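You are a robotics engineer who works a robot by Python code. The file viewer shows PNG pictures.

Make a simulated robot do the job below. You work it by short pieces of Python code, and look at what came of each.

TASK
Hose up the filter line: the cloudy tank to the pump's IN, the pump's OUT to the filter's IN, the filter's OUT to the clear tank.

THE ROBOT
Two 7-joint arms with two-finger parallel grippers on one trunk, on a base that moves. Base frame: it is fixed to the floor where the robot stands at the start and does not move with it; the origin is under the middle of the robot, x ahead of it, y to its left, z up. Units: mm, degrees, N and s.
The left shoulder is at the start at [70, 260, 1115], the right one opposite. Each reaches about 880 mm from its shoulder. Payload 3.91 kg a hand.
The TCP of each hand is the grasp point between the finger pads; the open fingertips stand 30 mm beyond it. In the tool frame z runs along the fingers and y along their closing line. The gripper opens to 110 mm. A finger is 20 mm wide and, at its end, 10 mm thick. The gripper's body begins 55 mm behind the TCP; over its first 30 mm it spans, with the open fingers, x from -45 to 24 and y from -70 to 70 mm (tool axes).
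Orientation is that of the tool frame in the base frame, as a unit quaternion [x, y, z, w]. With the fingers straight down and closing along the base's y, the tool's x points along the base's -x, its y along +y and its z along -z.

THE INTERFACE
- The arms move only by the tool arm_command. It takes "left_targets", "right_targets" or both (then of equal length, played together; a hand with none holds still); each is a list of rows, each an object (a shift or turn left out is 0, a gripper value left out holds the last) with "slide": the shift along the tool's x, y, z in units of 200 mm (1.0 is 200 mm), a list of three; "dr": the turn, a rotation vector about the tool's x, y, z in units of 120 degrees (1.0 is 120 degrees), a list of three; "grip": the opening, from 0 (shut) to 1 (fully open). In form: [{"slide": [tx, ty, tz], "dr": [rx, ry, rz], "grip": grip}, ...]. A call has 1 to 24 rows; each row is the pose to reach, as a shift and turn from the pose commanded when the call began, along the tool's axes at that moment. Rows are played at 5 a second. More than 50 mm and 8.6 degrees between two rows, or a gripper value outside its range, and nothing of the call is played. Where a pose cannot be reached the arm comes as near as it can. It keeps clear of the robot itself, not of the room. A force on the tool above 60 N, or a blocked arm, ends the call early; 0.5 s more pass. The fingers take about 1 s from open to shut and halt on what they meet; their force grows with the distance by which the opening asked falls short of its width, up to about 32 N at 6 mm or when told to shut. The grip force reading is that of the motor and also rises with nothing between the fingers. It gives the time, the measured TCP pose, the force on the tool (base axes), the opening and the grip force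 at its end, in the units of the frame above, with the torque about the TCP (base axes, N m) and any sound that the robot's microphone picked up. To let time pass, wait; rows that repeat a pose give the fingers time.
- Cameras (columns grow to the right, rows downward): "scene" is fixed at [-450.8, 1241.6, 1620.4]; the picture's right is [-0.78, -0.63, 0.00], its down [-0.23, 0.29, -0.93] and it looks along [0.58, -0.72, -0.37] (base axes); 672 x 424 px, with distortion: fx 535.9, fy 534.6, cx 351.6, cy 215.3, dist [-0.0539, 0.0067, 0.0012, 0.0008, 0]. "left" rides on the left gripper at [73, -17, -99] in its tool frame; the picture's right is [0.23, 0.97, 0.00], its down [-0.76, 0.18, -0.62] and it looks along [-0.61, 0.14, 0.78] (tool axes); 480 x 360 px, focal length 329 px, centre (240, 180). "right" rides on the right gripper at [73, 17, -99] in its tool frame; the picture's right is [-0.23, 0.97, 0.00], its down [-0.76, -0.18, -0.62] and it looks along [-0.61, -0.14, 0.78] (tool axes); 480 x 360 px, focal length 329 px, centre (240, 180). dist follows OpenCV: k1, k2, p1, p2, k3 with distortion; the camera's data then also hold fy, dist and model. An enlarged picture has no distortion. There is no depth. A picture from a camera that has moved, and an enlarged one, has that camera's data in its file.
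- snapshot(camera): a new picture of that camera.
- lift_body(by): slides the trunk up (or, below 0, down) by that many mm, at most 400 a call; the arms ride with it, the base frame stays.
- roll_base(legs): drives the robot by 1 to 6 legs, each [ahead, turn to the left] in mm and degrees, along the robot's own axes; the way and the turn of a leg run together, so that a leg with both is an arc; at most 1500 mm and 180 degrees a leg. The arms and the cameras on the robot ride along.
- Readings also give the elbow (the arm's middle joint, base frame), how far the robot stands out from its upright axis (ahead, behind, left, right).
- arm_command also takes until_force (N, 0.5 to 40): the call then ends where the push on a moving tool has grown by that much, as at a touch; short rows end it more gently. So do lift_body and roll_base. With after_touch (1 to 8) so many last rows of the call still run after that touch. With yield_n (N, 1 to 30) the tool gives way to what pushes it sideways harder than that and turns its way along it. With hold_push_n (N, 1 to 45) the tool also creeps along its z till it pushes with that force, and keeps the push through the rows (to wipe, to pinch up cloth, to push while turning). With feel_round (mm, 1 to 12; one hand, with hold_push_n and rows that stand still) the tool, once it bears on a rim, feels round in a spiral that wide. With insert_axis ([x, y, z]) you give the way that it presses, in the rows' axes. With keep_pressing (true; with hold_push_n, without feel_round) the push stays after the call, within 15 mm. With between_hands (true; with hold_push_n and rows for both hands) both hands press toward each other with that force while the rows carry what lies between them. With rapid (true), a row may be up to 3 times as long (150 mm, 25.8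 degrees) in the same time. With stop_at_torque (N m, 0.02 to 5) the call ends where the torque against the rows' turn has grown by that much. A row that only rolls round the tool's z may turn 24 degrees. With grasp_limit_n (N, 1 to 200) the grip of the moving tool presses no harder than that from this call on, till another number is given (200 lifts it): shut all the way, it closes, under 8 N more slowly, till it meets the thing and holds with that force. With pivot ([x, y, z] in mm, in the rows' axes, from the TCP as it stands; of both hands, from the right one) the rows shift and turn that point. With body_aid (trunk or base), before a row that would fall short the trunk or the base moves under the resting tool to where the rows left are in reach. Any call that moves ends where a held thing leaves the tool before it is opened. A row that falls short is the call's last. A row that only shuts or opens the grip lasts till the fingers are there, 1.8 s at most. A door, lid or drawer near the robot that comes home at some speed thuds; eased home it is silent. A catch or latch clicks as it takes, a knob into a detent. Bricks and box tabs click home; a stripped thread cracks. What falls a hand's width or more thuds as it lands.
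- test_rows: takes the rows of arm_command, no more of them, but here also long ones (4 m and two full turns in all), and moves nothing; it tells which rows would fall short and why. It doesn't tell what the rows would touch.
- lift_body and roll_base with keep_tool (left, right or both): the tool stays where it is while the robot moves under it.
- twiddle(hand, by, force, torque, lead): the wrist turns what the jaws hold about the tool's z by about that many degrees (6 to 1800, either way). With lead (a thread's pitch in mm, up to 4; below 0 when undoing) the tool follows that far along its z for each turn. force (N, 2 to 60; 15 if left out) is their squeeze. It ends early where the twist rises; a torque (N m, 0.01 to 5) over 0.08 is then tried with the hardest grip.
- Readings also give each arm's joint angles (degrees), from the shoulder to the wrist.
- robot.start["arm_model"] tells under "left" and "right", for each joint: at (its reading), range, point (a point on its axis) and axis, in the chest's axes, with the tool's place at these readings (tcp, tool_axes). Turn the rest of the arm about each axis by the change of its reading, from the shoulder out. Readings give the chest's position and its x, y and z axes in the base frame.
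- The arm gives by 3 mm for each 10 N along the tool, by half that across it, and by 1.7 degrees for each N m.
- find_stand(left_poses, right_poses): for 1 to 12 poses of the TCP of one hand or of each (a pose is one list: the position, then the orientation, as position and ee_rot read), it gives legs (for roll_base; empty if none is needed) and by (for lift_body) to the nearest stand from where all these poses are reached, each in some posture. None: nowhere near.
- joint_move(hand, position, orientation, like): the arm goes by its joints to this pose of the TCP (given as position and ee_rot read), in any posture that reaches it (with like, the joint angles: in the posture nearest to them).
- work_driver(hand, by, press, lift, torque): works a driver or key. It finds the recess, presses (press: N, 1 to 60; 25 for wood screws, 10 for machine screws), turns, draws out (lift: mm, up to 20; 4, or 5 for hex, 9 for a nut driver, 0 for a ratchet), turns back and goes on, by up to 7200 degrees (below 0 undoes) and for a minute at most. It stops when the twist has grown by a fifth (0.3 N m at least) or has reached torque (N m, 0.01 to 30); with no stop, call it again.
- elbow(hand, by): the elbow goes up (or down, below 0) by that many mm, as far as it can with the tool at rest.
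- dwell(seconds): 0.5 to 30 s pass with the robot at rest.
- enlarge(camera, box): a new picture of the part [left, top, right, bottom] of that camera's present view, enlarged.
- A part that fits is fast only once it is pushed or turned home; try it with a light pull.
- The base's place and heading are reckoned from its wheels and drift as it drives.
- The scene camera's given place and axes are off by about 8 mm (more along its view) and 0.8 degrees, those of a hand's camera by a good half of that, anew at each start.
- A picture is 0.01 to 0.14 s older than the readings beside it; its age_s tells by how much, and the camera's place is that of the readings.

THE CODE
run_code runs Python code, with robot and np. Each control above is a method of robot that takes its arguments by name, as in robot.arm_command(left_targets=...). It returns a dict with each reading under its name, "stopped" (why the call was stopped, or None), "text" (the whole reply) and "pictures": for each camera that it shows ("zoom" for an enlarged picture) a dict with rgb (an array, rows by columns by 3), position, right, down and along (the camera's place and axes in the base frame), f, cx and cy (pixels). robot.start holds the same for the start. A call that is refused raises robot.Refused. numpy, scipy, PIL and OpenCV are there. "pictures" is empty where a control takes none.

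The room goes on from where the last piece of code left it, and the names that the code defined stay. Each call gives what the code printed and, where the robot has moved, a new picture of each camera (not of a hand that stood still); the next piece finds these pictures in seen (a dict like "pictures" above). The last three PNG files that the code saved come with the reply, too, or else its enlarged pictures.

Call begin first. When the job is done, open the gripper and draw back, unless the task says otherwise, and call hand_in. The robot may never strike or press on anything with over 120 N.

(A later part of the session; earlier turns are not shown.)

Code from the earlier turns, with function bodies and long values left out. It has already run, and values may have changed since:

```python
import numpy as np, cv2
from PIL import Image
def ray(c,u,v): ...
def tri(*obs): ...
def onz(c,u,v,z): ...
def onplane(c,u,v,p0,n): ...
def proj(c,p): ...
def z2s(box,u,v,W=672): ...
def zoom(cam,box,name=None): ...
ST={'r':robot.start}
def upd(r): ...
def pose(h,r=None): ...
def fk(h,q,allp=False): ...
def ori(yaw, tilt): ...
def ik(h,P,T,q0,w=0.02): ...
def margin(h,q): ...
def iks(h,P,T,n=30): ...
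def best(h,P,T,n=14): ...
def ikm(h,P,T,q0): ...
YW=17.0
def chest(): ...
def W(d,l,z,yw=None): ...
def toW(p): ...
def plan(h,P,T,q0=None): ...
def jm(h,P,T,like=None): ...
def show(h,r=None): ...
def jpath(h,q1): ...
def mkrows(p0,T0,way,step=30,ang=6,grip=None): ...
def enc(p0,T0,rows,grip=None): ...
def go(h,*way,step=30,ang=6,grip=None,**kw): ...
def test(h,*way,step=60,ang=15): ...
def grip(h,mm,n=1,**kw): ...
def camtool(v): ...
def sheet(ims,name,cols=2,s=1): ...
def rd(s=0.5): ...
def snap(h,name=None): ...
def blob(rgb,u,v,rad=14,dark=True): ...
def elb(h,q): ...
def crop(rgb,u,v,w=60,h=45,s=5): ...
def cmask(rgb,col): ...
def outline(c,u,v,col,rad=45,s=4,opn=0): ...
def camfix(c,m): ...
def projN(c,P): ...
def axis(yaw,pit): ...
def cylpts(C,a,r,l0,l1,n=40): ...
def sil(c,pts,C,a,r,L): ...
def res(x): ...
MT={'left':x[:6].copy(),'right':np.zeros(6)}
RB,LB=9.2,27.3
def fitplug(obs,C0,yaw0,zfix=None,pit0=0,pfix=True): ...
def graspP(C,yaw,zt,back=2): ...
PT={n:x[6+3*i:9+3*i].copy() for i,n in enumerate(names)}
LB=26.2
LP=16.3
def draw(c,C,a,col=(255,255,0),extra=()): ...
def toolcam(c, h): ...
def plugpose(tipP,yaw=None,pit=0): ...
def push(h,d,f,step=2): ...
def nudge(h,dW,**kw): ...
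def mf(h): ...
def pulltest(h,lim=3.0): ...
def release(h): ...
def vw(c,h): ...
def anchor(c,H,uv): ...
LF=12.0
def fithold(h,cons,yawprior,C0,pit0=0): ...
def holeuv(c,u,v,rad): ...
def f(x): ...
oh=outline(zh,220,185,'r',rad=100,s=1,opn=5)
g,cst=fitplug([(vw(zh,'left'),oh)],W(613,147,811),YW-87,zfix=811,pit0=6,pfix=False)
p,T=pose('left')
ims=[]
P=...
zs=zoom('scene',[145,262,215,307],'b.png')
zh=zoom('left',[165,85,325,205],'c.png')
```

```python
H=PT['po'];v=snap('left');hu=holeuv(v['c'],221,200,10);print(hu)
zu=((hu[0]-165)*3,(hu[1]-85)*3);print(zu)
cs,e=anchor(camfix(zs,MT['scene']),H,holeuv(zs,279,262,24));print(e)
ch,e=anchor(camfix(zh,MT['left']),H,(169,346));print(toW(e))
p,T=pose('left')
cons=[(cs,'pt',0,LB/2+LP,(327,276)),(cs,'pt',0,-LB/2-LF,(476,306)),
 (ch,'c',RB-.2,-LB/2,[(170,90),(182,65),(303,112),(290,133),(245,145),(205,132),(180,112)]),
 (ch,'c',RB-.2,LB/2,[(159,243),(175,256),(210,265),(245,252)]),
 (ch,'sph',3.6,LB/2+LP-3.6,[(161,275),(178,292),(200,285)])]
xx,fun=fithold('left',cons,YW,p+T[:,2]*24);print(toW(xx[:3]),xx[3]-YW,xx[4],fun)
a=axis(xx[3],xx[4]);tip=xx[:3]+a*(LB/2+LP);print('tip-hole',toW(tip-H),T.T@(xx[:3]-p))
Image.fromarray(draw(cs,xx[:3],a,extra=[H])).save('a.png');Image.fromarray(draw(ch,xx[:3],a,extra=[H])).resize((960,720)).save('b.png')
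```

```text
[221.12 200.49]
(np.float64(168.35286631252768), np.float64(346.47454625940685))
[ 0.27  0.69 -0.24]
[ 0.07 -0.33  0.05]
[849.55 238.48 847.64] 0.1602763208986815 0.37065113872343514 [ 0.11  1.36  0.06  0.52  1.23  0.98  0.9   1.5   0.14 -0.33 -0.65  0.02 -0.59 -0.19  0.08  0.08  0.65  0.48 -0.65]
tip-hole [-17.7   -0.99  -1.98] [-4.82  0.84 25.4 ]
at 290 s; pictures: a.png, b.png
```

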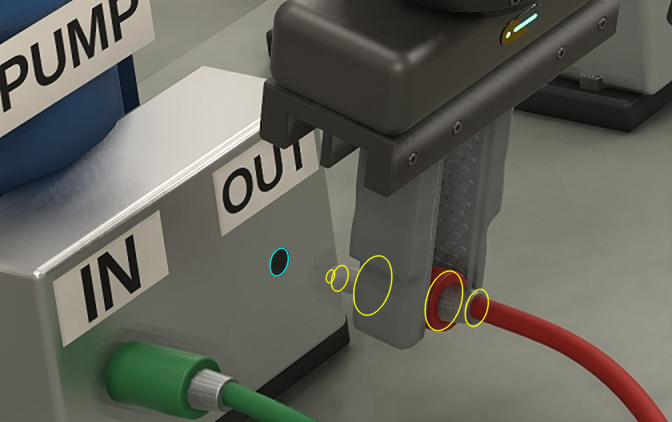

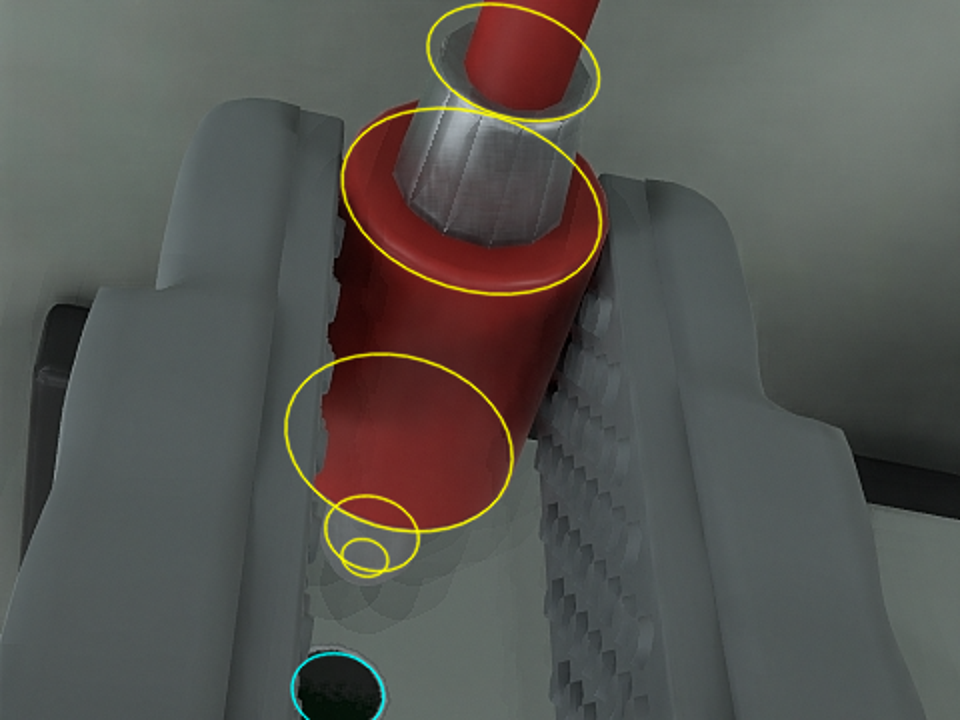

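```python
nudge('left',(6,0.6,1.6));nudge('left',(7,0,0));rd();show('left');p0=pose('left')[0]
zh=zoom('left',[165,85,325,205])
r=push('left',11,7,1.5);print(toW(pose('left')[0]-p0),mf('left'))
zh2=zoom('left',[165,85,325,205]);sheet([zh['rgb'],zh2['rgb']],'b.png');zs=zoom('scene',[145,262,215,307],'c.png')
```

```text
left W [851.77 239.95 874.9 ] yaw -0.2 tilt 14.4 F [-1.75  0.43 -0.6 ] g 17.5 31.8 q [50.5, 9.7, -17.6, 38.9, -47.3, -64.6, 52.9] stop None t 292.4 cz 1335.7
left W [862.86 239.28 873.5 ] yaw -0.2 tilt 14.0 F [-3.16  1.28 -0.3 ] g 17.5 32.0 q [53.2, 8.8, -18.8, 33.1, -43.6, -62.2, 49.4] stop None t 294.3 cz 1335.7
[11.09 -0.67 -1.4 ] [-2.04  0.61 -1.  ]
at 295 s; pictures: scene, left, b.png, c.png
```

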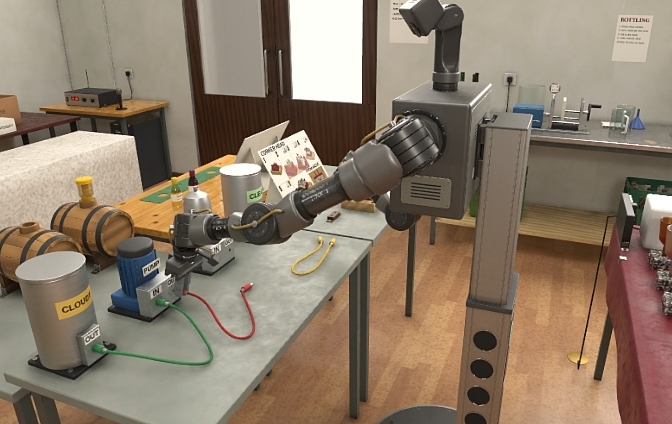

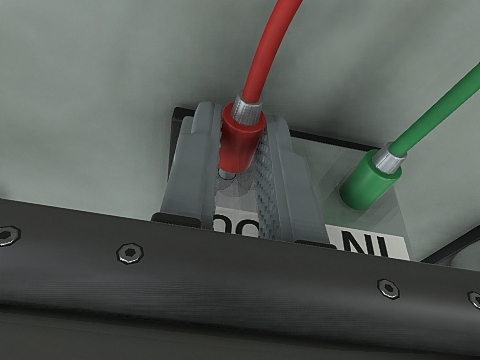

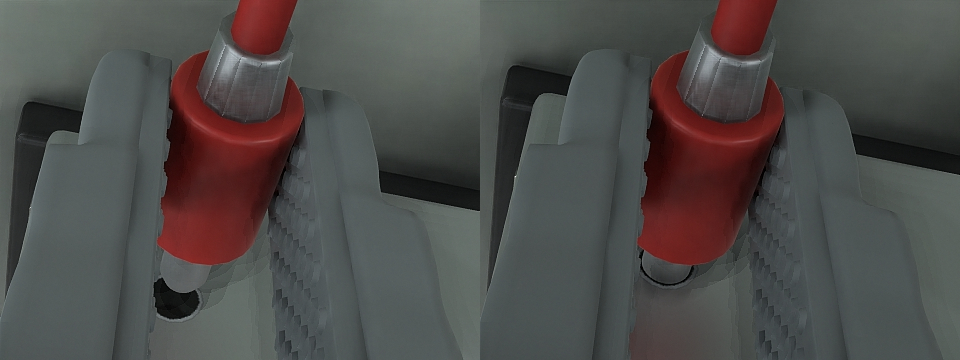

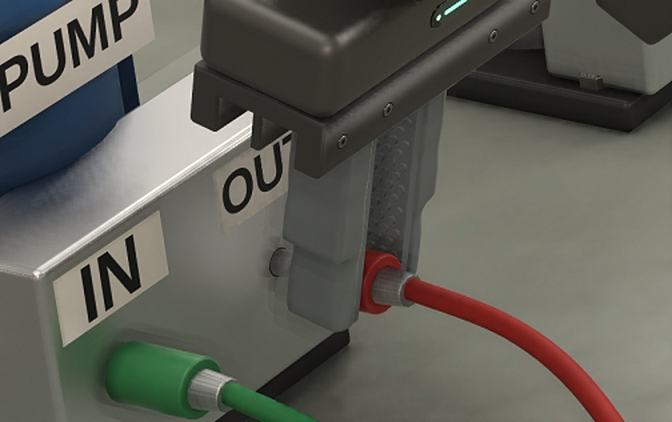

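```python
def home(h,p0):
    r=push(h,14,16,1.5);f=mf(h);print(toW(pose(h)[0]-p0),f);sn='snap' in r['text'] or 'snap' in ST['r']['text']
    for i in range(3):
        if sn or f[0]<-24:break
        r=push(h,2,8,1);f=mf(h);print(toW(pose(h)[0]-p0),f);sn='snap' in r['text'] or 'snap' in ST['r']['text']
    if sn and f[0]>-9:
        r=push(h,2,8,1);f=mf(h);print('seat',toW(pose(h)[0]-p0),f)
    return sn
sn=home('left',p0);print(sn)
zs=zoom('scene',[145,262,215,307],'a.png')
if sn: print(pulltest('left'))
zh=zoom('left',[165,85,325,205],'b.png')
```

```text
left W [872.09 239.7  872.2 ] yaw -0.3 tilt 13.8 F [-9.63 -0.72  0.3 ] g 17.5 31.7 q [57.0, 7.1, -19.4, 24.3, -38.3, -59.0, 43.4] stop None t 297.4 cz 1334.3
heard: snap
[20.34 -0.15 -2.7 ] [-9.17 -0.59  0.19]
True
[872.09 239.7  872.2 ] [-6.96 -0.23 -0.57] []
[872.09 239.7  872.1 ] [-0.82  0.06 -2.8 ] []
[871.96 239.63 872.  ] [ 2.66  0.61 -2.68] []
[871.96 239.63 872.  ] [ 3.42 -0.49 -1.51] []
True
at 302 s; pictures: scene, left, a.png, b.png
```

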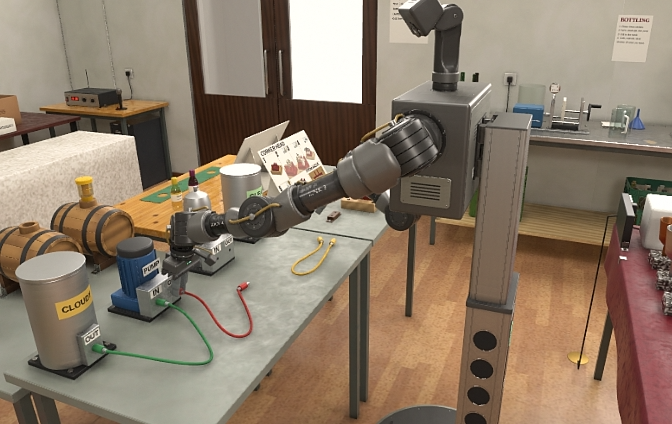

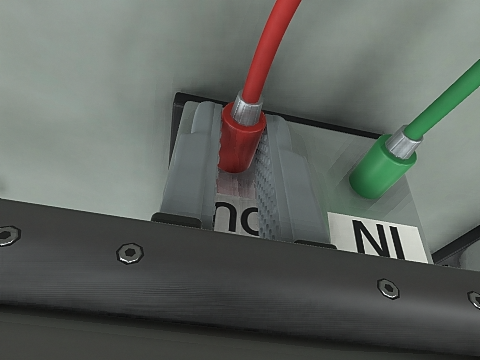

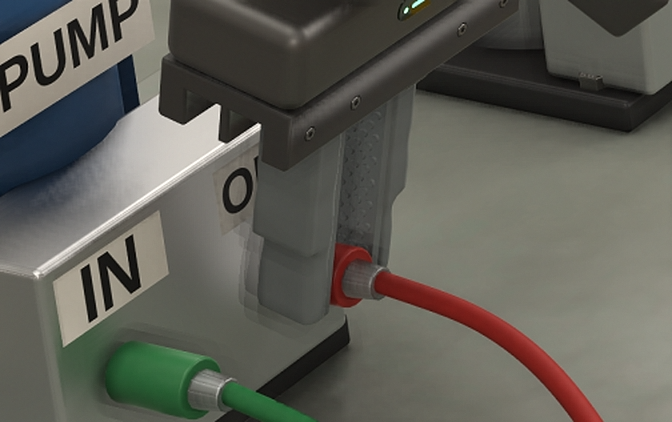

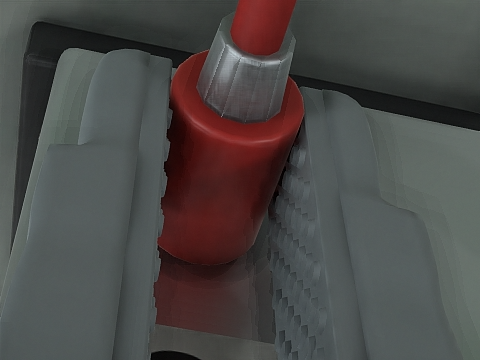

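```python
release('left')
go('left',(W(790,240,935),ori(YW-10,22)),step=15);upd(robot.lift_body(by=50));rd(1);show('left');show('right')
z=zoom('scene',[145,250,305,350],'a.png');cs=camfix(z,MT['scene'])
def barrels(z,col,k=17):
    cs=camfix(z,MT['scene']);m=(cmask(z['rgb'],col)>{'r':0.25,'y':0.25,'g':0.11}[col]).astype(np.uint8);m=cv2.morphologyEx(m,cv2.MORPH_OPEN,cv2.getStructuringElement(cv2.MORPH_ELLIPSE,(k,k)))
    n,lab,st,ce=cv2.connectedComponentsWithStats(m)
    for i in range(1,n):print(ce[i],st[i,4],toW(onz(cs,*ce[i],810)))
barrels(z,'r')
```

```text
left W [838.03 239.45 923.6 ] yaw -0.5 tilt 14.2 F [ 0.08 -0.76  0.3 ] g 41.4 0.1 q [49.1, 9.0, -7.1, 49.8, -63.5, -76.7, 63.2] stop None t 305.9 cz 1335.7
left W [791.8  238.42 985.2 ] yaw -9.6 tilt 21.7 F [-0.55  0.59  0.4 ] g 41.4 0.1 q [38.3, 5.3, 8.5, 71.2, -83.4, -83.8, 64.5] stop None t 309.5 cz 1386.1
right W [ 679.99 -336.3   989.4 ] yaw 14.8 tilt 35.0 F [-0.15 -0.48  0.  ] g 33.6 0.1 q [16.8, -2.8, 6.4, 108.7, 74.1, -98.0, -93.0] stop None t 309.5 cz 1386.1
[415.77 153.76] 414 [759.36  89.27 810.  ]
[135.01 170.8 ] 864 [937.48 182.18 810.  ]
at 309 s; pictures: scene, right, left, a.png
```

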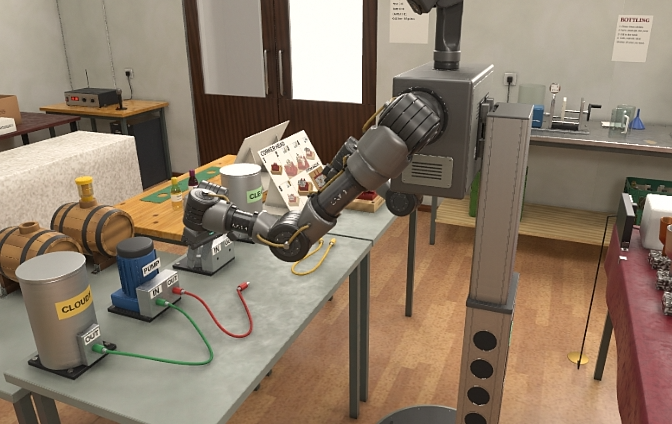

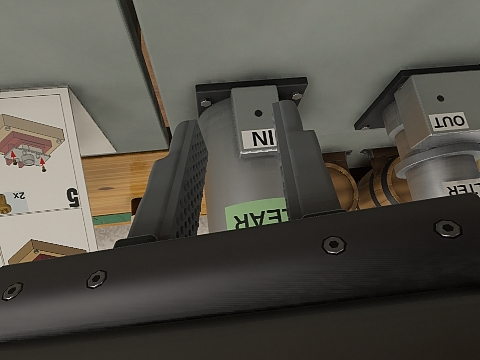

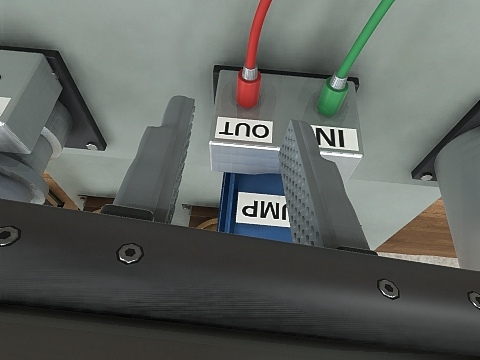

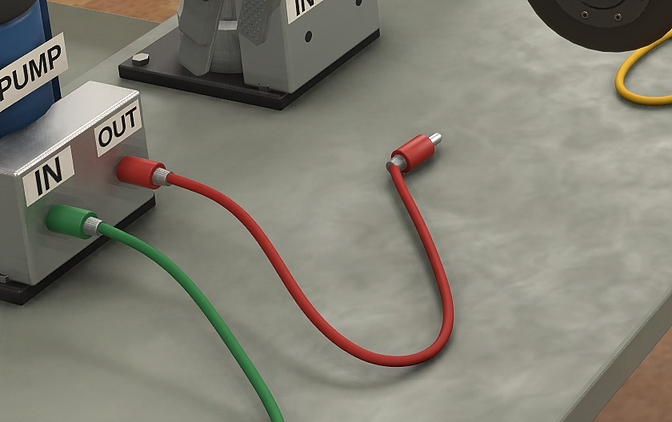

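```python
d=toW(onz(cs,438,136,812)-onz(cs,394,164,810));yw=np.degrees(np.arctan2(d[1],d[0]));print(yw)
TILT=25
P,T=graspP(W(759,90,811),YW+yw,832)
print(test('left',(W(760,170,900),ori(YW-50,22)),(P+[0,0,42],T),(P,T)))
go('left',(W(760,170,900),ori(YW-50,22)),(P+[0,0,42],T),step=20,grip=42/110);rd();show('left')
zh=zoom('left',[130,0,370,180],'a.png');zs=zoom('scene',[220,268,270,300],'b.png')
```

```text
-102.59223696543263
every row is in reach
left W [760.21 102.93 874.1 ] yaw -102.7 tilt 24.9 F [-0.26  0.18  0.  ] g 41.4 0.1 q [56.7, 0.5, -7.7, 6.8, -58.0, -52.3, -48.8] stop None t 313.8 cz 1386.5
at 314 s; pictures: scene, left, a.png, b.png
```

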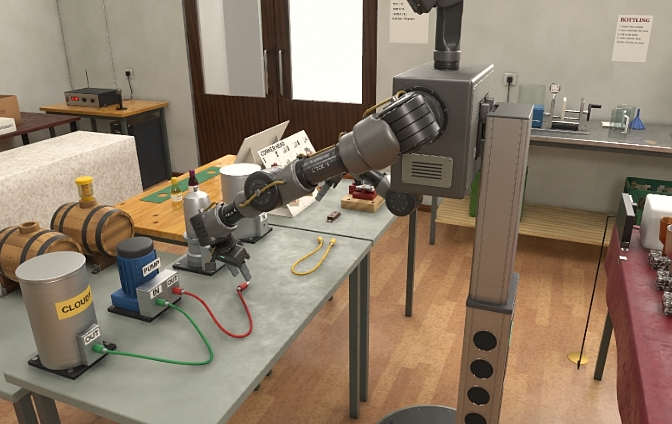

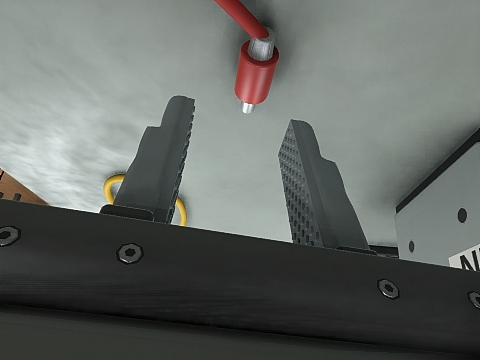

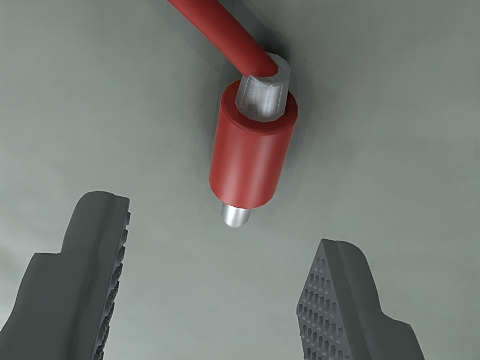

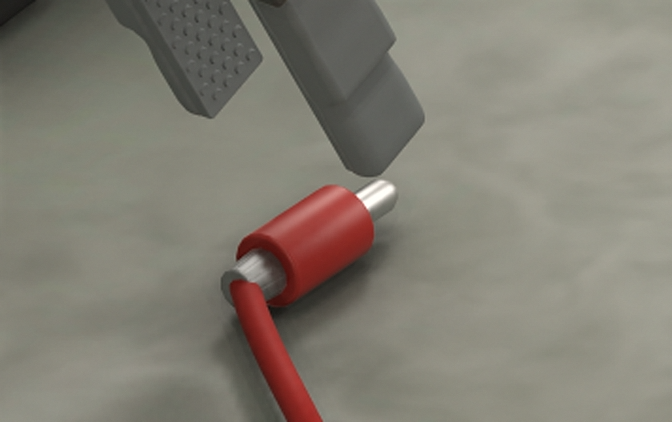

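```python
r=upd(robot.roll_base(legs=[[70,0]],keep_tool='left'));print(r['robot x, y, heading'],r['stopped'])
r=upd(robot.lift_body(by=-25,keep_tool='left'));rd();show('left');show('right')
zh=zoom('left',[130,0,370,180])
m=(cmask(zh['rgb'],'r')>0.2).astype(np.uint8);m=cv2.morphologyEx(m,cv2.MORPH_OPEN,cv2.getStructuringElement(cv2.MORPH_ELLIPSE,(41,41)));ys,xs=np.nonzero(m);print(xs.mean(),ys.mean())
oh=outline(zh,xs.mean(),ys.mean(),'r',rad=100,s=1,opn=5)
g,cst=fitplug([(vw(zh,'left'),oh)],W(759,90,811),YW-102,zfix=810.5,pit0=4,pfix=False);print(toW(g[:3]),g[3]-YW,g[4],cst)
im=draw(camfix(zh,MT['left']),g[:3],axis(g[3],g[4]))
for u,v_ in oh:cv2.circle(im,(int(u),int(v_)),1,(0,255,255),-1)
Image.fromarray(im).save('a.png')
```

```text
[213.5, 49.5, 17.1] None
left W [760.4  102.87 875.2 ] yaw -102.7 tilt 24.9 F [-0.43 -0.39 -0.2 ] g 41.4 0.0 q [47.0, 13.8, -42.2, 55.5, -83.7, -27.6, 6.5] stop None t 319.1 cz 1359.9
right W [ 751.47 -337.14  965.2 ] yaw 14.8 tilt 35.0 F [0.79 0.18 0.5 ] g 33.6 0.2 q [16.9, -2.8, 6.4, 108.6, 74.3, -97.9, -93.1] stop None t 319.1 cz 1359.9
235.57078903189702 137.3206491326245
[761.84  89.68 810.38] -97.77555071210591 -2.311740964115616 0.8949615815969231
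at 319 s; pictures: scene, right, a.png
```

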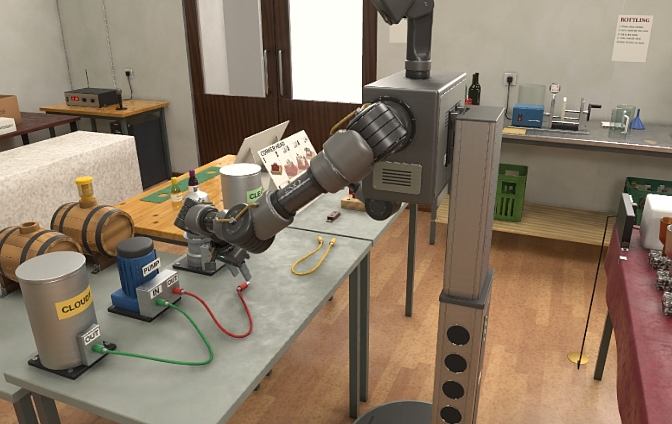

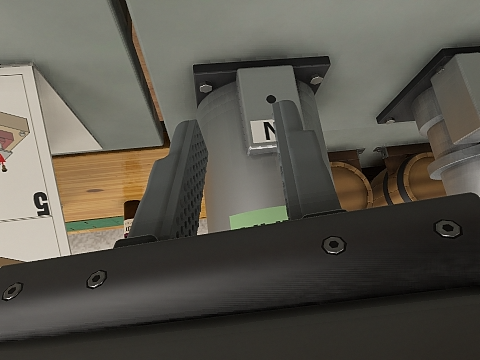

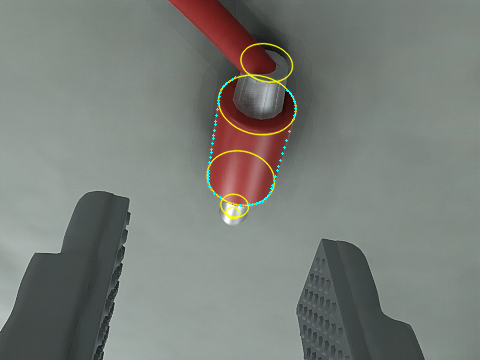

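```python
TILT=20
P,T=graspP(g[:3],g[3],832)
go('left',(P+[0,0,28],T));go('left',(P+[0,0,9],T))
go('left',(P+[0,0,-5],T),step=2,until_force=3);show('left');v1=snap('left')
nudge('left',(0,0,1.2));grip('left',0,2);show('left');v2=snap('left')
sheet([v1['c']['rgb'],v2['c']['rgb']],'a.png')
if 15<ST['r']['left_grip_width']<20:
    p,T=pose('left');go('left',(p+W(0,0,22),T),step=8)
    go('left',(W(785,60,865),ori(YW-50,20)),(W(820,25,872),ori(YW-5,20)),(W(836,19,872),ori(YW,20)),step=10,ang=4);rd(1);show('left')
    zs=zoom('scene',[195,225,265,270],'b.png');zh=zoom('left',[165,85,325,205],'c.png')
```

```text
STOP stopped in row 8 (left hand): the force on the tool changed by as much as was asked; the commanded pose now lies on the row's line, as far along as the tool got
left W [763.3   99.69 831.7 ] yaw -97.9 tilt 20.3 F [-0.16  0.15 -0.7 ] g 41.6 0.5 q [47.2, 13.1, -51.7, 52.0, -73.8, -26.7, 8.5] stop stopped in row 8 (left hand): the force on the tool changed by as much as was asked; the commanded pose now lies on the row's line, as far along as the tool got t 322.6 cz 1359.8
left W [762.45  99.32 831.4 ] yaw -97.9 tilt 20.2 F [ 0.55 -0.59  0.2 ] g 17.5 31.8 q [47.2, 13.1, -51.7, 52.3, -74.0, -26.8, 8.9] stop None t 324.1 cz 1359.9
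left W [837.29  19.87 873.6 ] yaw 0.1 tilt 19.8 F [ 0.21  0.35 -0.3 ] g 17.5 32.0 q [42.3, -0.9, -42.6, 58.0, -45.6, -69.3, 84.3] stop None t 332.2 cz 1359.6
at 332 s; pictures: scene, left, a.png, b.png, c.png
```

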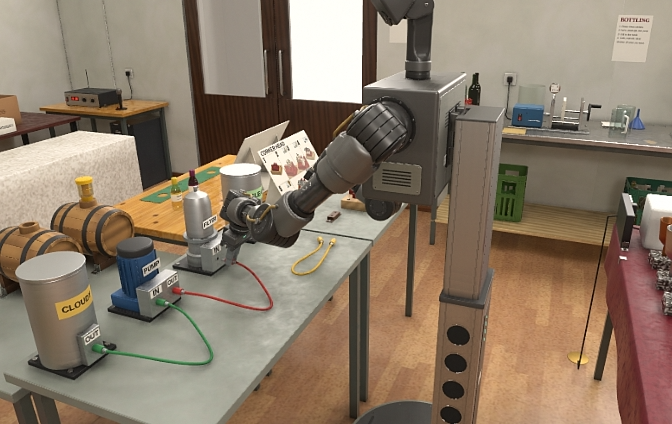

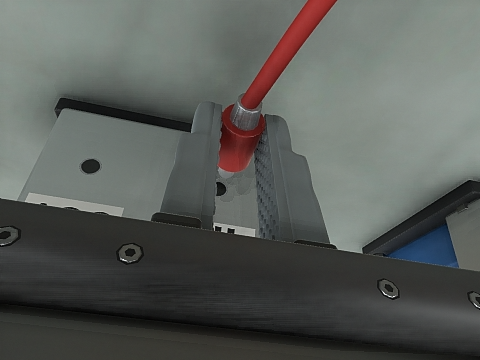

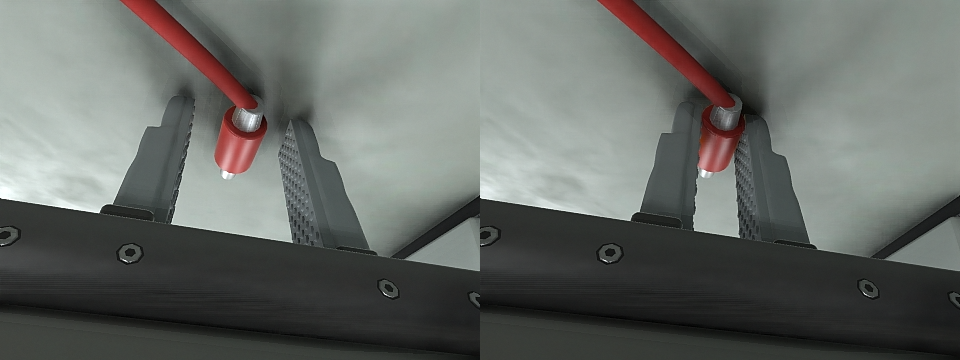

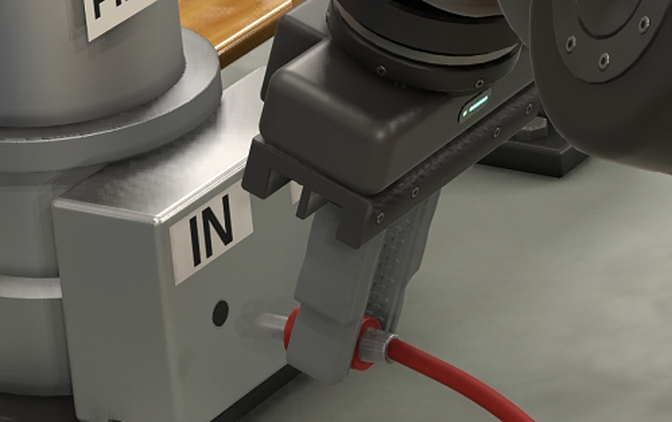

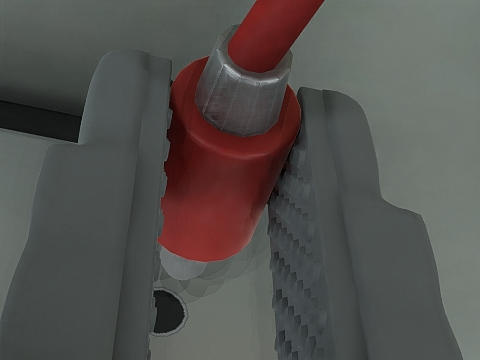

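```python
H=PT['fi']
cs,e=anchor(camfix(zs,MT['scene']),H,holeuv(zs,220,313,24));print(e)
ch,e=anchor(camfix(zh,MT['left']),H,(164,312));print(toW(e))
p,T=pose('left')
cons=[(cs,'pt',0,LB/2+LP,(255,321)),(cs,'pt',0,-LB/2-LF,(393,348)),
 (ch,'c',RB-.2,-LB/2,[(171,95),(184,69),(301,118),(288,146),(243,160),(203,146),(180,122)]),
 (ch,'c',RB-.2,LB/2,[(159,240),(175,253),(208,262),(242,250)]),
 (ch,'sph',3.6,LB/2+LP-3.6,[(161,264),(180,280),(200,274)])]
xx,fun=fithold('left',cons,YW,p+T[:,2]*24);print(toW(xx[:3]),xx[3]-YW,xx[4],fun)
a=axis(xx[3],xx[4]);tip=xx[:3]+a*(LB/2+LP);print('tip-hole',toW(tip-H),T.T@(xx[:3]-p))
Image.fromarray(draw(cs,xx[:3],a,extra=[H])).save('a.png');Image.fromarray(draw(ch,xx[:3],a,extra=[H])).resize((960,720)).save('b.png')
```

```text
[ 0.35  0.75 -0.35]
[0.41 0.2  0.74]
[851.81  19.44 848.73] -0.019964532394226353 0.6752011745563145 [-0.01  1.24  0.97  0.14  0.46  0.78  1.32  1.06  0.46  0.43  0.04 -0.25 -0.71 -0.46 -0.07  0.21  0.41 -0.18 -0.44]
tip-hole [-14.99   0.44  -0.62] [-5.25 -0.38 28.32]
at 332 s; pictures: a.png, b.png
```

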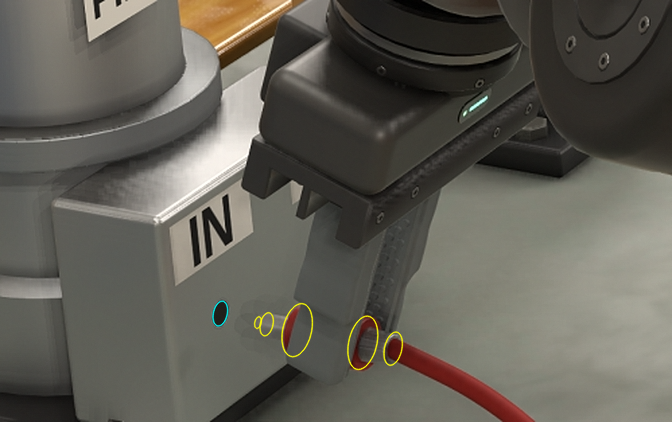

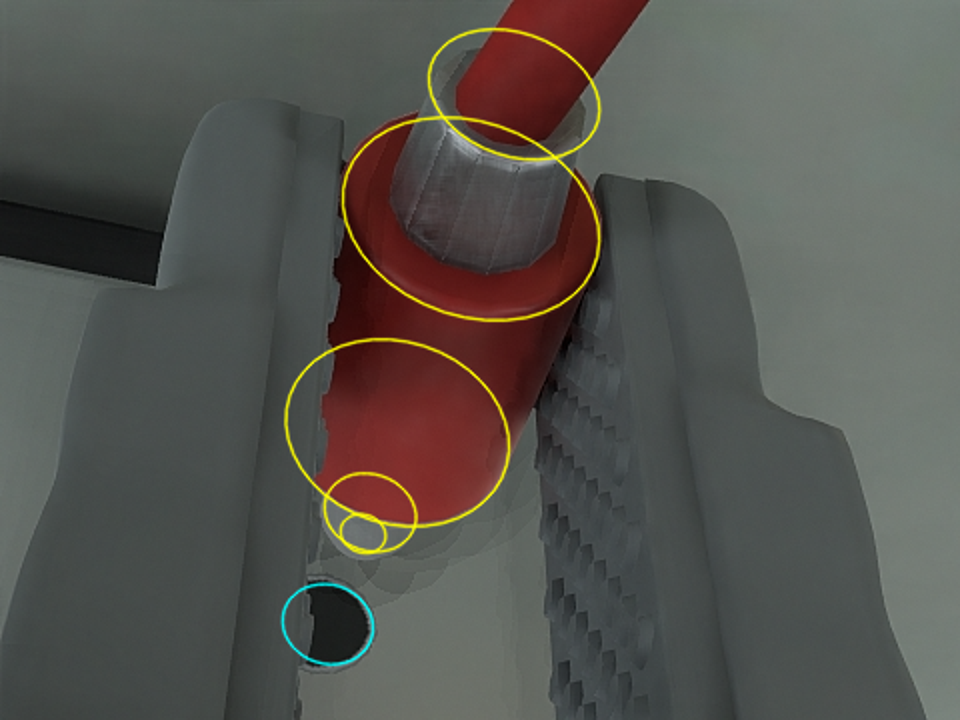

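```python
nudge('left',(5,-0.6,0.1));nudge('left',(5,0,0));rd();show('left');p0=pose('left')[0]
r=push('left',11,7,1.5);f=mf('left');print(toW(pose('left')[0]-p0),f)
zh=zoom('left',[165,85,325,205]);ims=[zh['rgb']]
if not r['stopped'] and f[0]>-4.5:
    sn=home('left',p0);print(sn)
    if sn: print(pulltest('left'))
ims.append(zoom('left',[165,85,325,205])['rgb']);sheet(ims,'b.png');zs=zoom('scene',[195,225,265,270],'a.png')
```

```text
left W [847.14  18.22 872.  ] yaw -0.0 tilt 19.7 F [ 0.34  1.46 -0.2 ] g 17.5 32.0 q [43.9, -1.6, -43.3, 54.7, -43.9, -67.5, 82.8] stop None t 334.1 cz 1359.6
left W [858.76  18.95 872.9 ] yaw -0.0 tilt 19.7 F [-1.49  1.29 -0.7 ] g 17.5 31.7 q [45.6, -2.4, -43.8, 51.0, -42.3, -65.7, 81.1] stop None t 336.3 cz 1359.5
[11.53  0.76  0.8 ] [-0.97  1.02  0.11]
left W [868.73  18.72 873.5 ] yaw -0.1 tilt 19.5 F [-9.88  1.56  1.  ] g 17.5 32.4 q [47.6, -3.6, -44.0, 46.1, -40.7, -63.5, 78.9] stop None t 339.2 cz 1359.2
[21.69  0.48  1.5 ] [-9.83  1.15  1.18]
True
[868.76  18.82 873.4 ] [-5.83  0.43  0.71] []
[868.73  18.72 873.3 ] [-3.78  0.96  0.59] []
[868.73  18.72 873.3 ] [-4.09  1.05  0.5 ] []
[868.64  18.75 873.2 ] [-0.34 -0.16  0.13] []
[868.61  18.66 873.1 ] [2.21 1.14 0.28] []
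[868.51  18.69 873.  ] [5.36 0.45 0.09] []
True
at 346 s; pictures: scene, left, b.png, a.png
```

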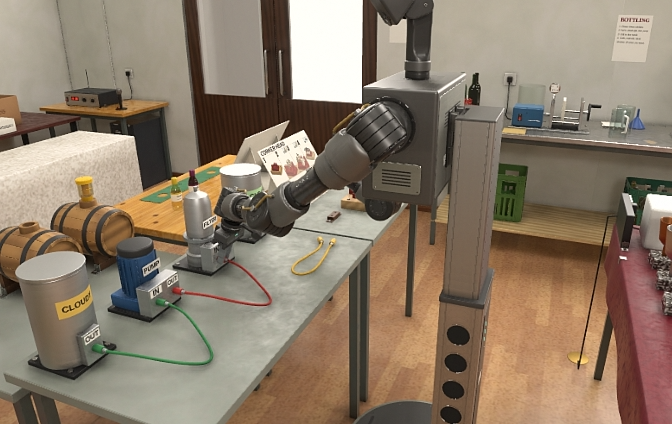

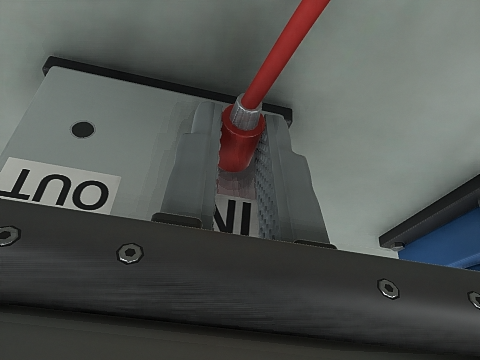

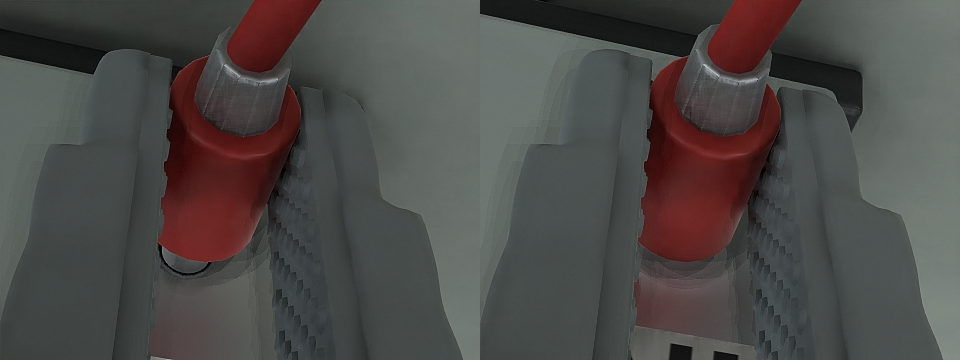

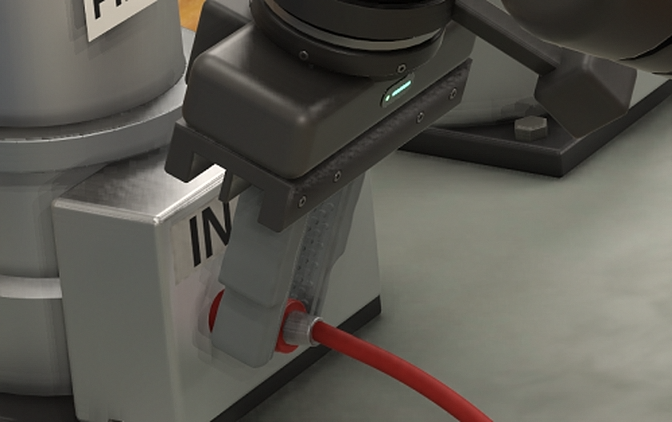

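```python
release('left')
go('left',(W(790,100,950),ori(YW,28)),(W(720,400,970),ori(YW+10,35)),(W(620,620,990),ori(YW+35,40)),step=25);show('left')
upd(robot.lift_body(by=55));show('right')
z=zoom('scene',[275,220,355,285],'a.png');barrels(z,'y',31)
```

```text
left W [833.46  19.99 923.1 ] yaw -0.0 tilt 20.1 F [ 0.54  1.09 -1.1 ] g 42.5 0.1 q [41.1, -3.2, -31.8, 65.1, -57.8, -79.8, 88.3] stop None t 349.7 cz 1358.5
left W [619.8  617.78 990.2 ] yaw 35.2 tilt 40.2 F [-0.06 -0.19 -0.2 ] g 42.5 0.0 q [26.1, -1.6, 69.7, 111.4, 4.2, -86.7, -44.2] stop None t 357.3 cz 1357.9
right W [ 751.39 -336.7  1019.1 ] yaw 14.8 tilt 35.0 F [-0.54 -1.09 -0.5 ] g 33.6 0.1 q [16.8, -2.5, 6.1, 108.7, 74.3, -98.1, -92.7] stop None t 358.6 cz 1413.3
at 359 s; pictures: scene, right, left, a.png
```

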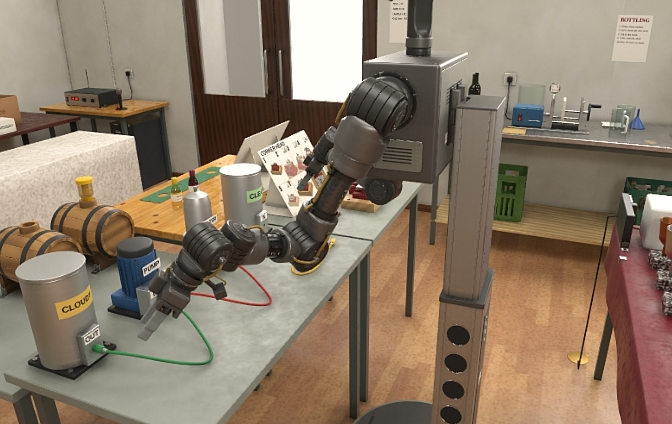

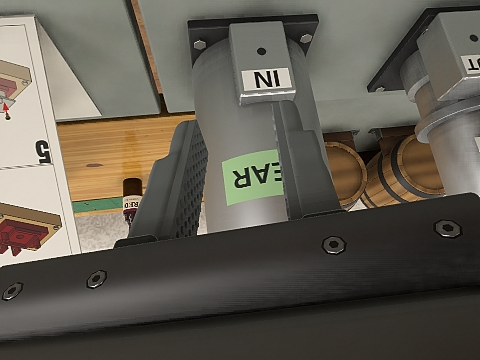

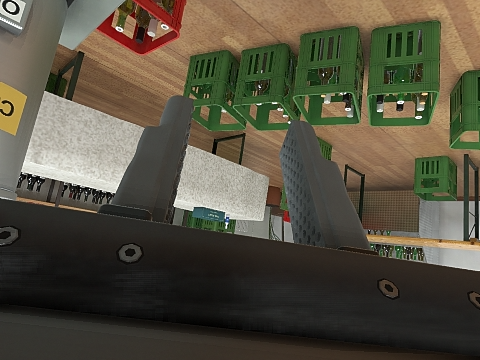

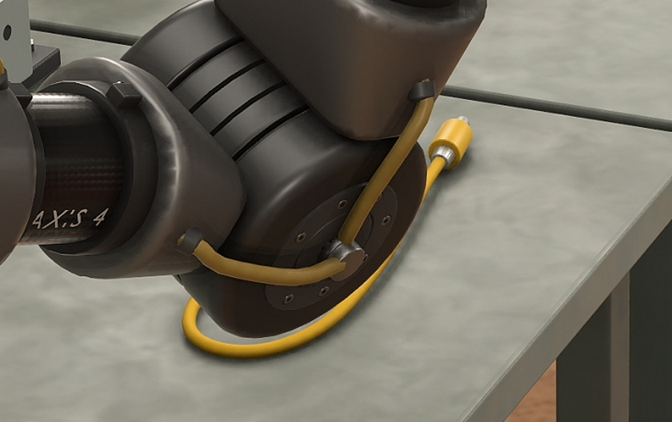

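```python
print(test('left',(W(480,680,1000),ori(YW+65,35)),(W(270,700,950),ori(YW+90,30))))
go('left',(W(480,680,1000),ori(YW+65,35)),(W(270,700,950),ori(YW+90,30)),step=25);show('left');print(toW(ST['r']['left_elbow']))
z=zoom('scene',[275,220,355,285],'a.png');barrels(z,'y',27)
```

```text
every row is in reach
left W [269.19 700.92 949.6 ] yaw 90.0 tilt 29.7 F [0.34 0.42 0.5 ] g 42.5 0.0 q [6.3, 5.9, 93.6, 104.7, 22.1, -79.8, -28.4] stop None t 362.3 cz 1413.3
[ 327.52  311.97 1042.5 ]
at 362 s; pictures: scene, left, a.png
```

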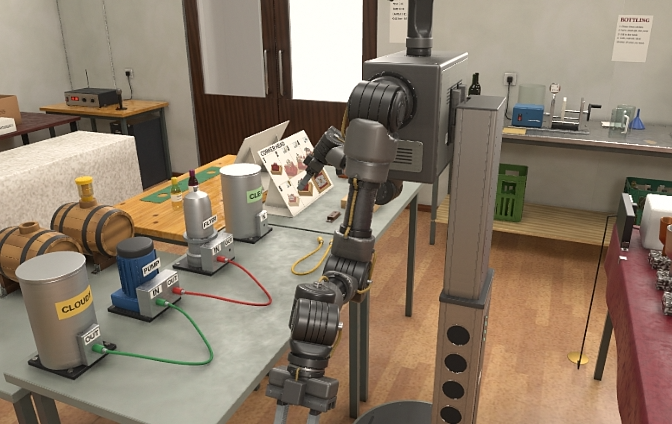

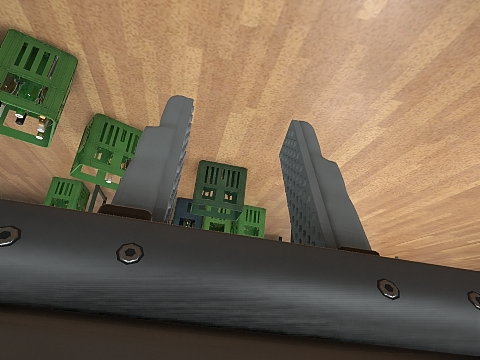

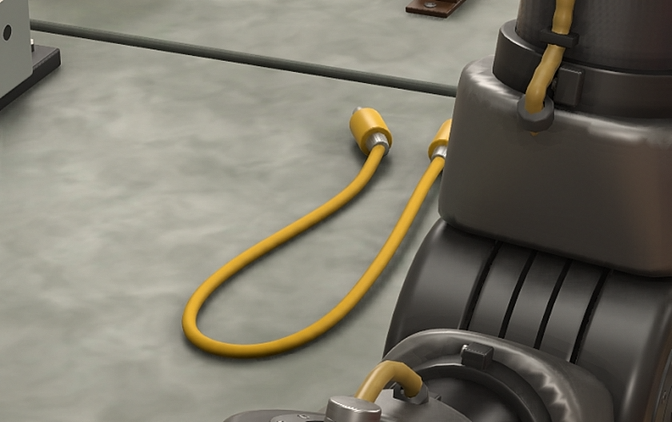

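```python
cs=camfix(z,MT['scene']);c1=onz(cs,371,130,811);d=toW(onz(cs,359,110,813)-onz(cs,379,148,810));yw=np.degrees(np.arctan2(d[1],d[0]));print(toW(c1),yw)
TILT=24
P,T=graspP(c1,YW+yw,832);Ph=P+[0,0,45]
q,m=plan('right',Ph,T,[15,10,0,85,0,-90,45]);print(q,m)
print(test('right',(W(730,-320,930),ori(YW+10,24)),(Ph,T),(P,T)))
```

```text
[ 680.07 -309.36  811.  ] -52.390572677506576
[  8.56  23.73 -36.51  99.21   4.84 -91.39  84.15] 23.612803097568133
right hand would fall short: row 2, 3, 4, 5, 6, 7, 8 (row 2: the arm would meet the robot's body; short by 17.0 mm and 2.0 degrees; another posture of the arm reaches the last pose; with body_aid the robot looks for a place from which the rows are in reach)
at 362 s; pictures: scene
```

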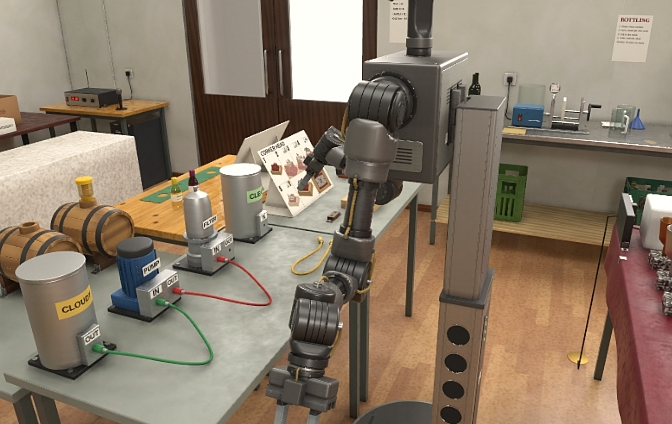

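```python
Pm,Tm=W(730,-320,990),ori(YW,32)
q,m=plan('right',Pm,Tm,[15,15,-15,100,-30,-90,45]);print(q,m);jpath('right',q)
Pm2,Tm2=W(750,-330,1010),ori(YW+15,35)
q2,m=plan('right',Pm2,Tm2,[15,15,-15,100,-30,-90,45]);print(q2,m);jpath('right',q2)
```

```text
[  4.79  -6.32   9.88 113.8   15.52 -85.76 -26.96] 16.679148562586242
   [ 767.66 -331.53  994.95] [ 428.88 -263.02 1060.18] [ 645.87 -364.64 1175.14]
   [ 762.07 -335.53  987.37] [ 416.37 -259.21 1055.69] [ 645.36 -361.06 1172.1 ]
   [ 757.76 -337.66  981.18] [ 403.7  -255.41 1051.67] [ 644.26 -355.75 1168.77]
   [ 754.41 -337.48  976.11] [ 390.9  -251.6  1048.13] [ 642.31 -348.81 1165.05]
   [ 751.63 -334.62  971.84] [ 377.98 -247.8  1045.09] [ 639.28 -340.4  1160.89]
   [ 748.94 -328.83  968.1 ] [ 364.96 -244.   1042.53] [ 634.95 -330.72 1156.24]
   [ 745.79 -319.96  964.57] [ 351.86 -240.2  1040.48] [ 629.14 -319.98 1151.09]
[ 31.3  -22.    67.45 105.69 -83.   -93.15   2.21] -1
   [ 767.66 -331.53  994.95] [ 428.88 -263.02 1060.18] [ 645.87 -364.64 1175.14]
   [ 786.56 -357.   1011.  ] [ 442.31 -246.96 1066.77] [ 665.91 -384.81 1192.84]
   [ 797.87 -374.03 1019.62] [ 454.3  -230.66 1074.11] [ 678.08 -396.81 1202.72]
   [ 802.02 -380.5  1020.3 ] [ 464.86 -213.98 1082.15] [ 682.49 -399.66 1203.99]
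   [ 799.13 -374.97 1013.32] [ 473.94 -196.83 1090.88] [ 679.11 -392.96 1196.8 ]
   [ 789.03 -356.86  999.72] [ 481.55 -179.13 1100.32] [ 667.79 -376.93 1182.19]
   [ 771.31 -326.56  981.17] [ 487.65 -160.85 1110.51] [ 648.45 -352.47 1161.8 ]
at 362 s; pictures: none, as the robot has not moved
```

```python
c,C=chest();Pm,Tm=W(715,-315,960),ori(YW-25,28)
q,e=ik('right',C.T@(Pm-c),C.T@Tm,np.array([12,25,-35,105,-10,-88,65.]));print(q,e);jpath('right',q)
try:
    jm('right',Pm,Tm,q);show('right')
    t=test('right',(Ph,T),(P,T));print(t)
    if 'every' in t:
        go('right',(Ph,T),step=20,grip=38/110);rd();show('right');zh=zoom('right',[120,0,360,180],'a.png')
except robot.Refused as e: print('ref',e)
```

```text
[  5.03  17.53 -13.6  110.31 -11.75 -89.44  53.19] 0.0013527362822491362
   [ 767.66 -331.53  994.95] [ 428.88 -263.02 1060.18] [ 645.87 -364.64 1175.14]
   [ 767.8  -344.41  992.12] [ 416.96 -283.35 1055.53] [ 655.96 -361.23 1180.81]
   [ 767.9  -350.57  988.43] [ 404.55 -303.65 1052.3 ] [ 663.39 -350.5  1182.01]
   [ 766.12 -349.91  981.97] [ 391.76 -323.88 1050.55] [ 666.33 -334.22 1177.4 ]
   [ 760.28 -343.35  971.14] [ 378.72 -343.98 1050.3 ] [ 663.15 -314.76 1166.44]
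   [ 748.14 -332.79  955.  ] [ 365.55 -363.9  1051.56] [ 652.6  -294.87 1149.5 ]
   [ 727.7  -320.94  933.56] [ 352.38 -383.6  1054.34] [ 634.06 -277.3  1127.79]
right W [ 714.66 -314.91  959.6 ] yaw -24.9 tilt 28.2 F [ 0.   0.  -0.2] g 33.6 0.0 q [5.3, 18.6, -16.3, 110.3, -5.8, -89.3, 50.0] stop None t 365.6 cz 1413.4
every row is in reach
right W [ 674.05 -299.98  877.8 ] yaw -52.5 tilt 23.8 F [-0.16  0.15  0.2 ] g 37.3 0.0 q [8.9, 23.6, -37.3, 99.0, 8.1, -91.7, 81.5] stop None t 367.5 cz 1413.4
at 368 s; pictures: scene, right, a.png
```

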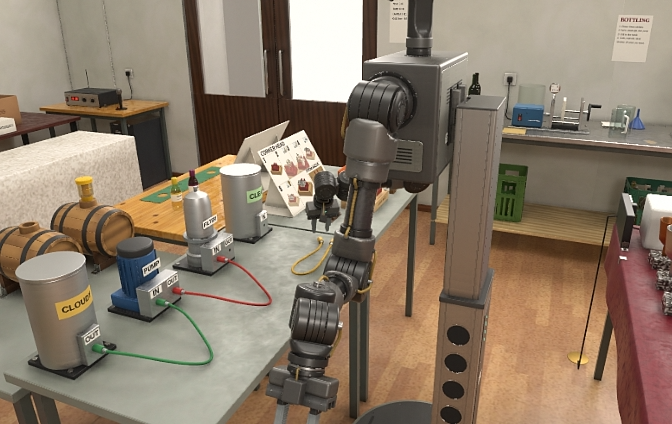

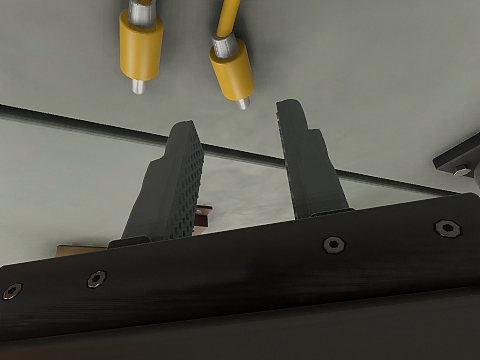

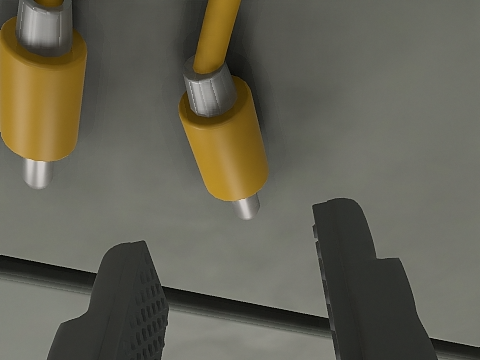

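```python
oh=outline(zh,228,150,'y',rad=100,s=1,opn=5)
g,cst=fitplug([(vw(zh,'right'),oh)],c1,YW-50,zfix=810.5,pit0=3,pfix=False);print(toW(g[:3]),g[3]-YW,g[4],cst)
im=draw(camfix(zh,MT['right']),g[:3],axis(g[3],g[4]))
for u,v_ in oh:cv2.circle(im,(int(u),int(v_)),1,(0,255,255),-1)
Image.fromarray(im).save('a.png')
TILT=22
P,T=graspP(g[:3],g[3],832)
go('right',(P+[0,0,28],T));show('right');go('right',(P+[0,0,9],T))
go('right',(P+[0,0,-5],T),step=2,until_force=3);show('right')
```

```text
[ 683.45 -311.76  810.45] -53.01138630895838 -3.432864439272623 0.5602302563357857
right W [ 676.86 -302.41  860.3 ] yaw -53.0 tilt 22.0 F [-0.14 -0.79 -0.4 ] g 37.3 0.0 q [7.4, 21.1, -33.0, 95.3, 7.6, -88.2, 78.7] stop None t 368.2 cz 1413.5
STOP stopped in row 7 (right hand): the force on the tool changed by as much as was asked; the commanded pose now lies on the row's line, as far along as the tool got
right W [ 677.89 -304.19  832.  ] yaw -53.1 tilt 22.2 F [-0.44 -0.07  0.6 ] g 37.3 0.0 q [7.8, 20.4, -34.6, 89.7, 8.3, -83.5, 79.4] stop stopped in row 7 (right hand): the force on the tool changed by as much as was asked; the commanded pose now lies on the row's line, as far along as the tool got t 370.6 cz 1413.4
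at 371 s; pictures: scene, right, a.png
```

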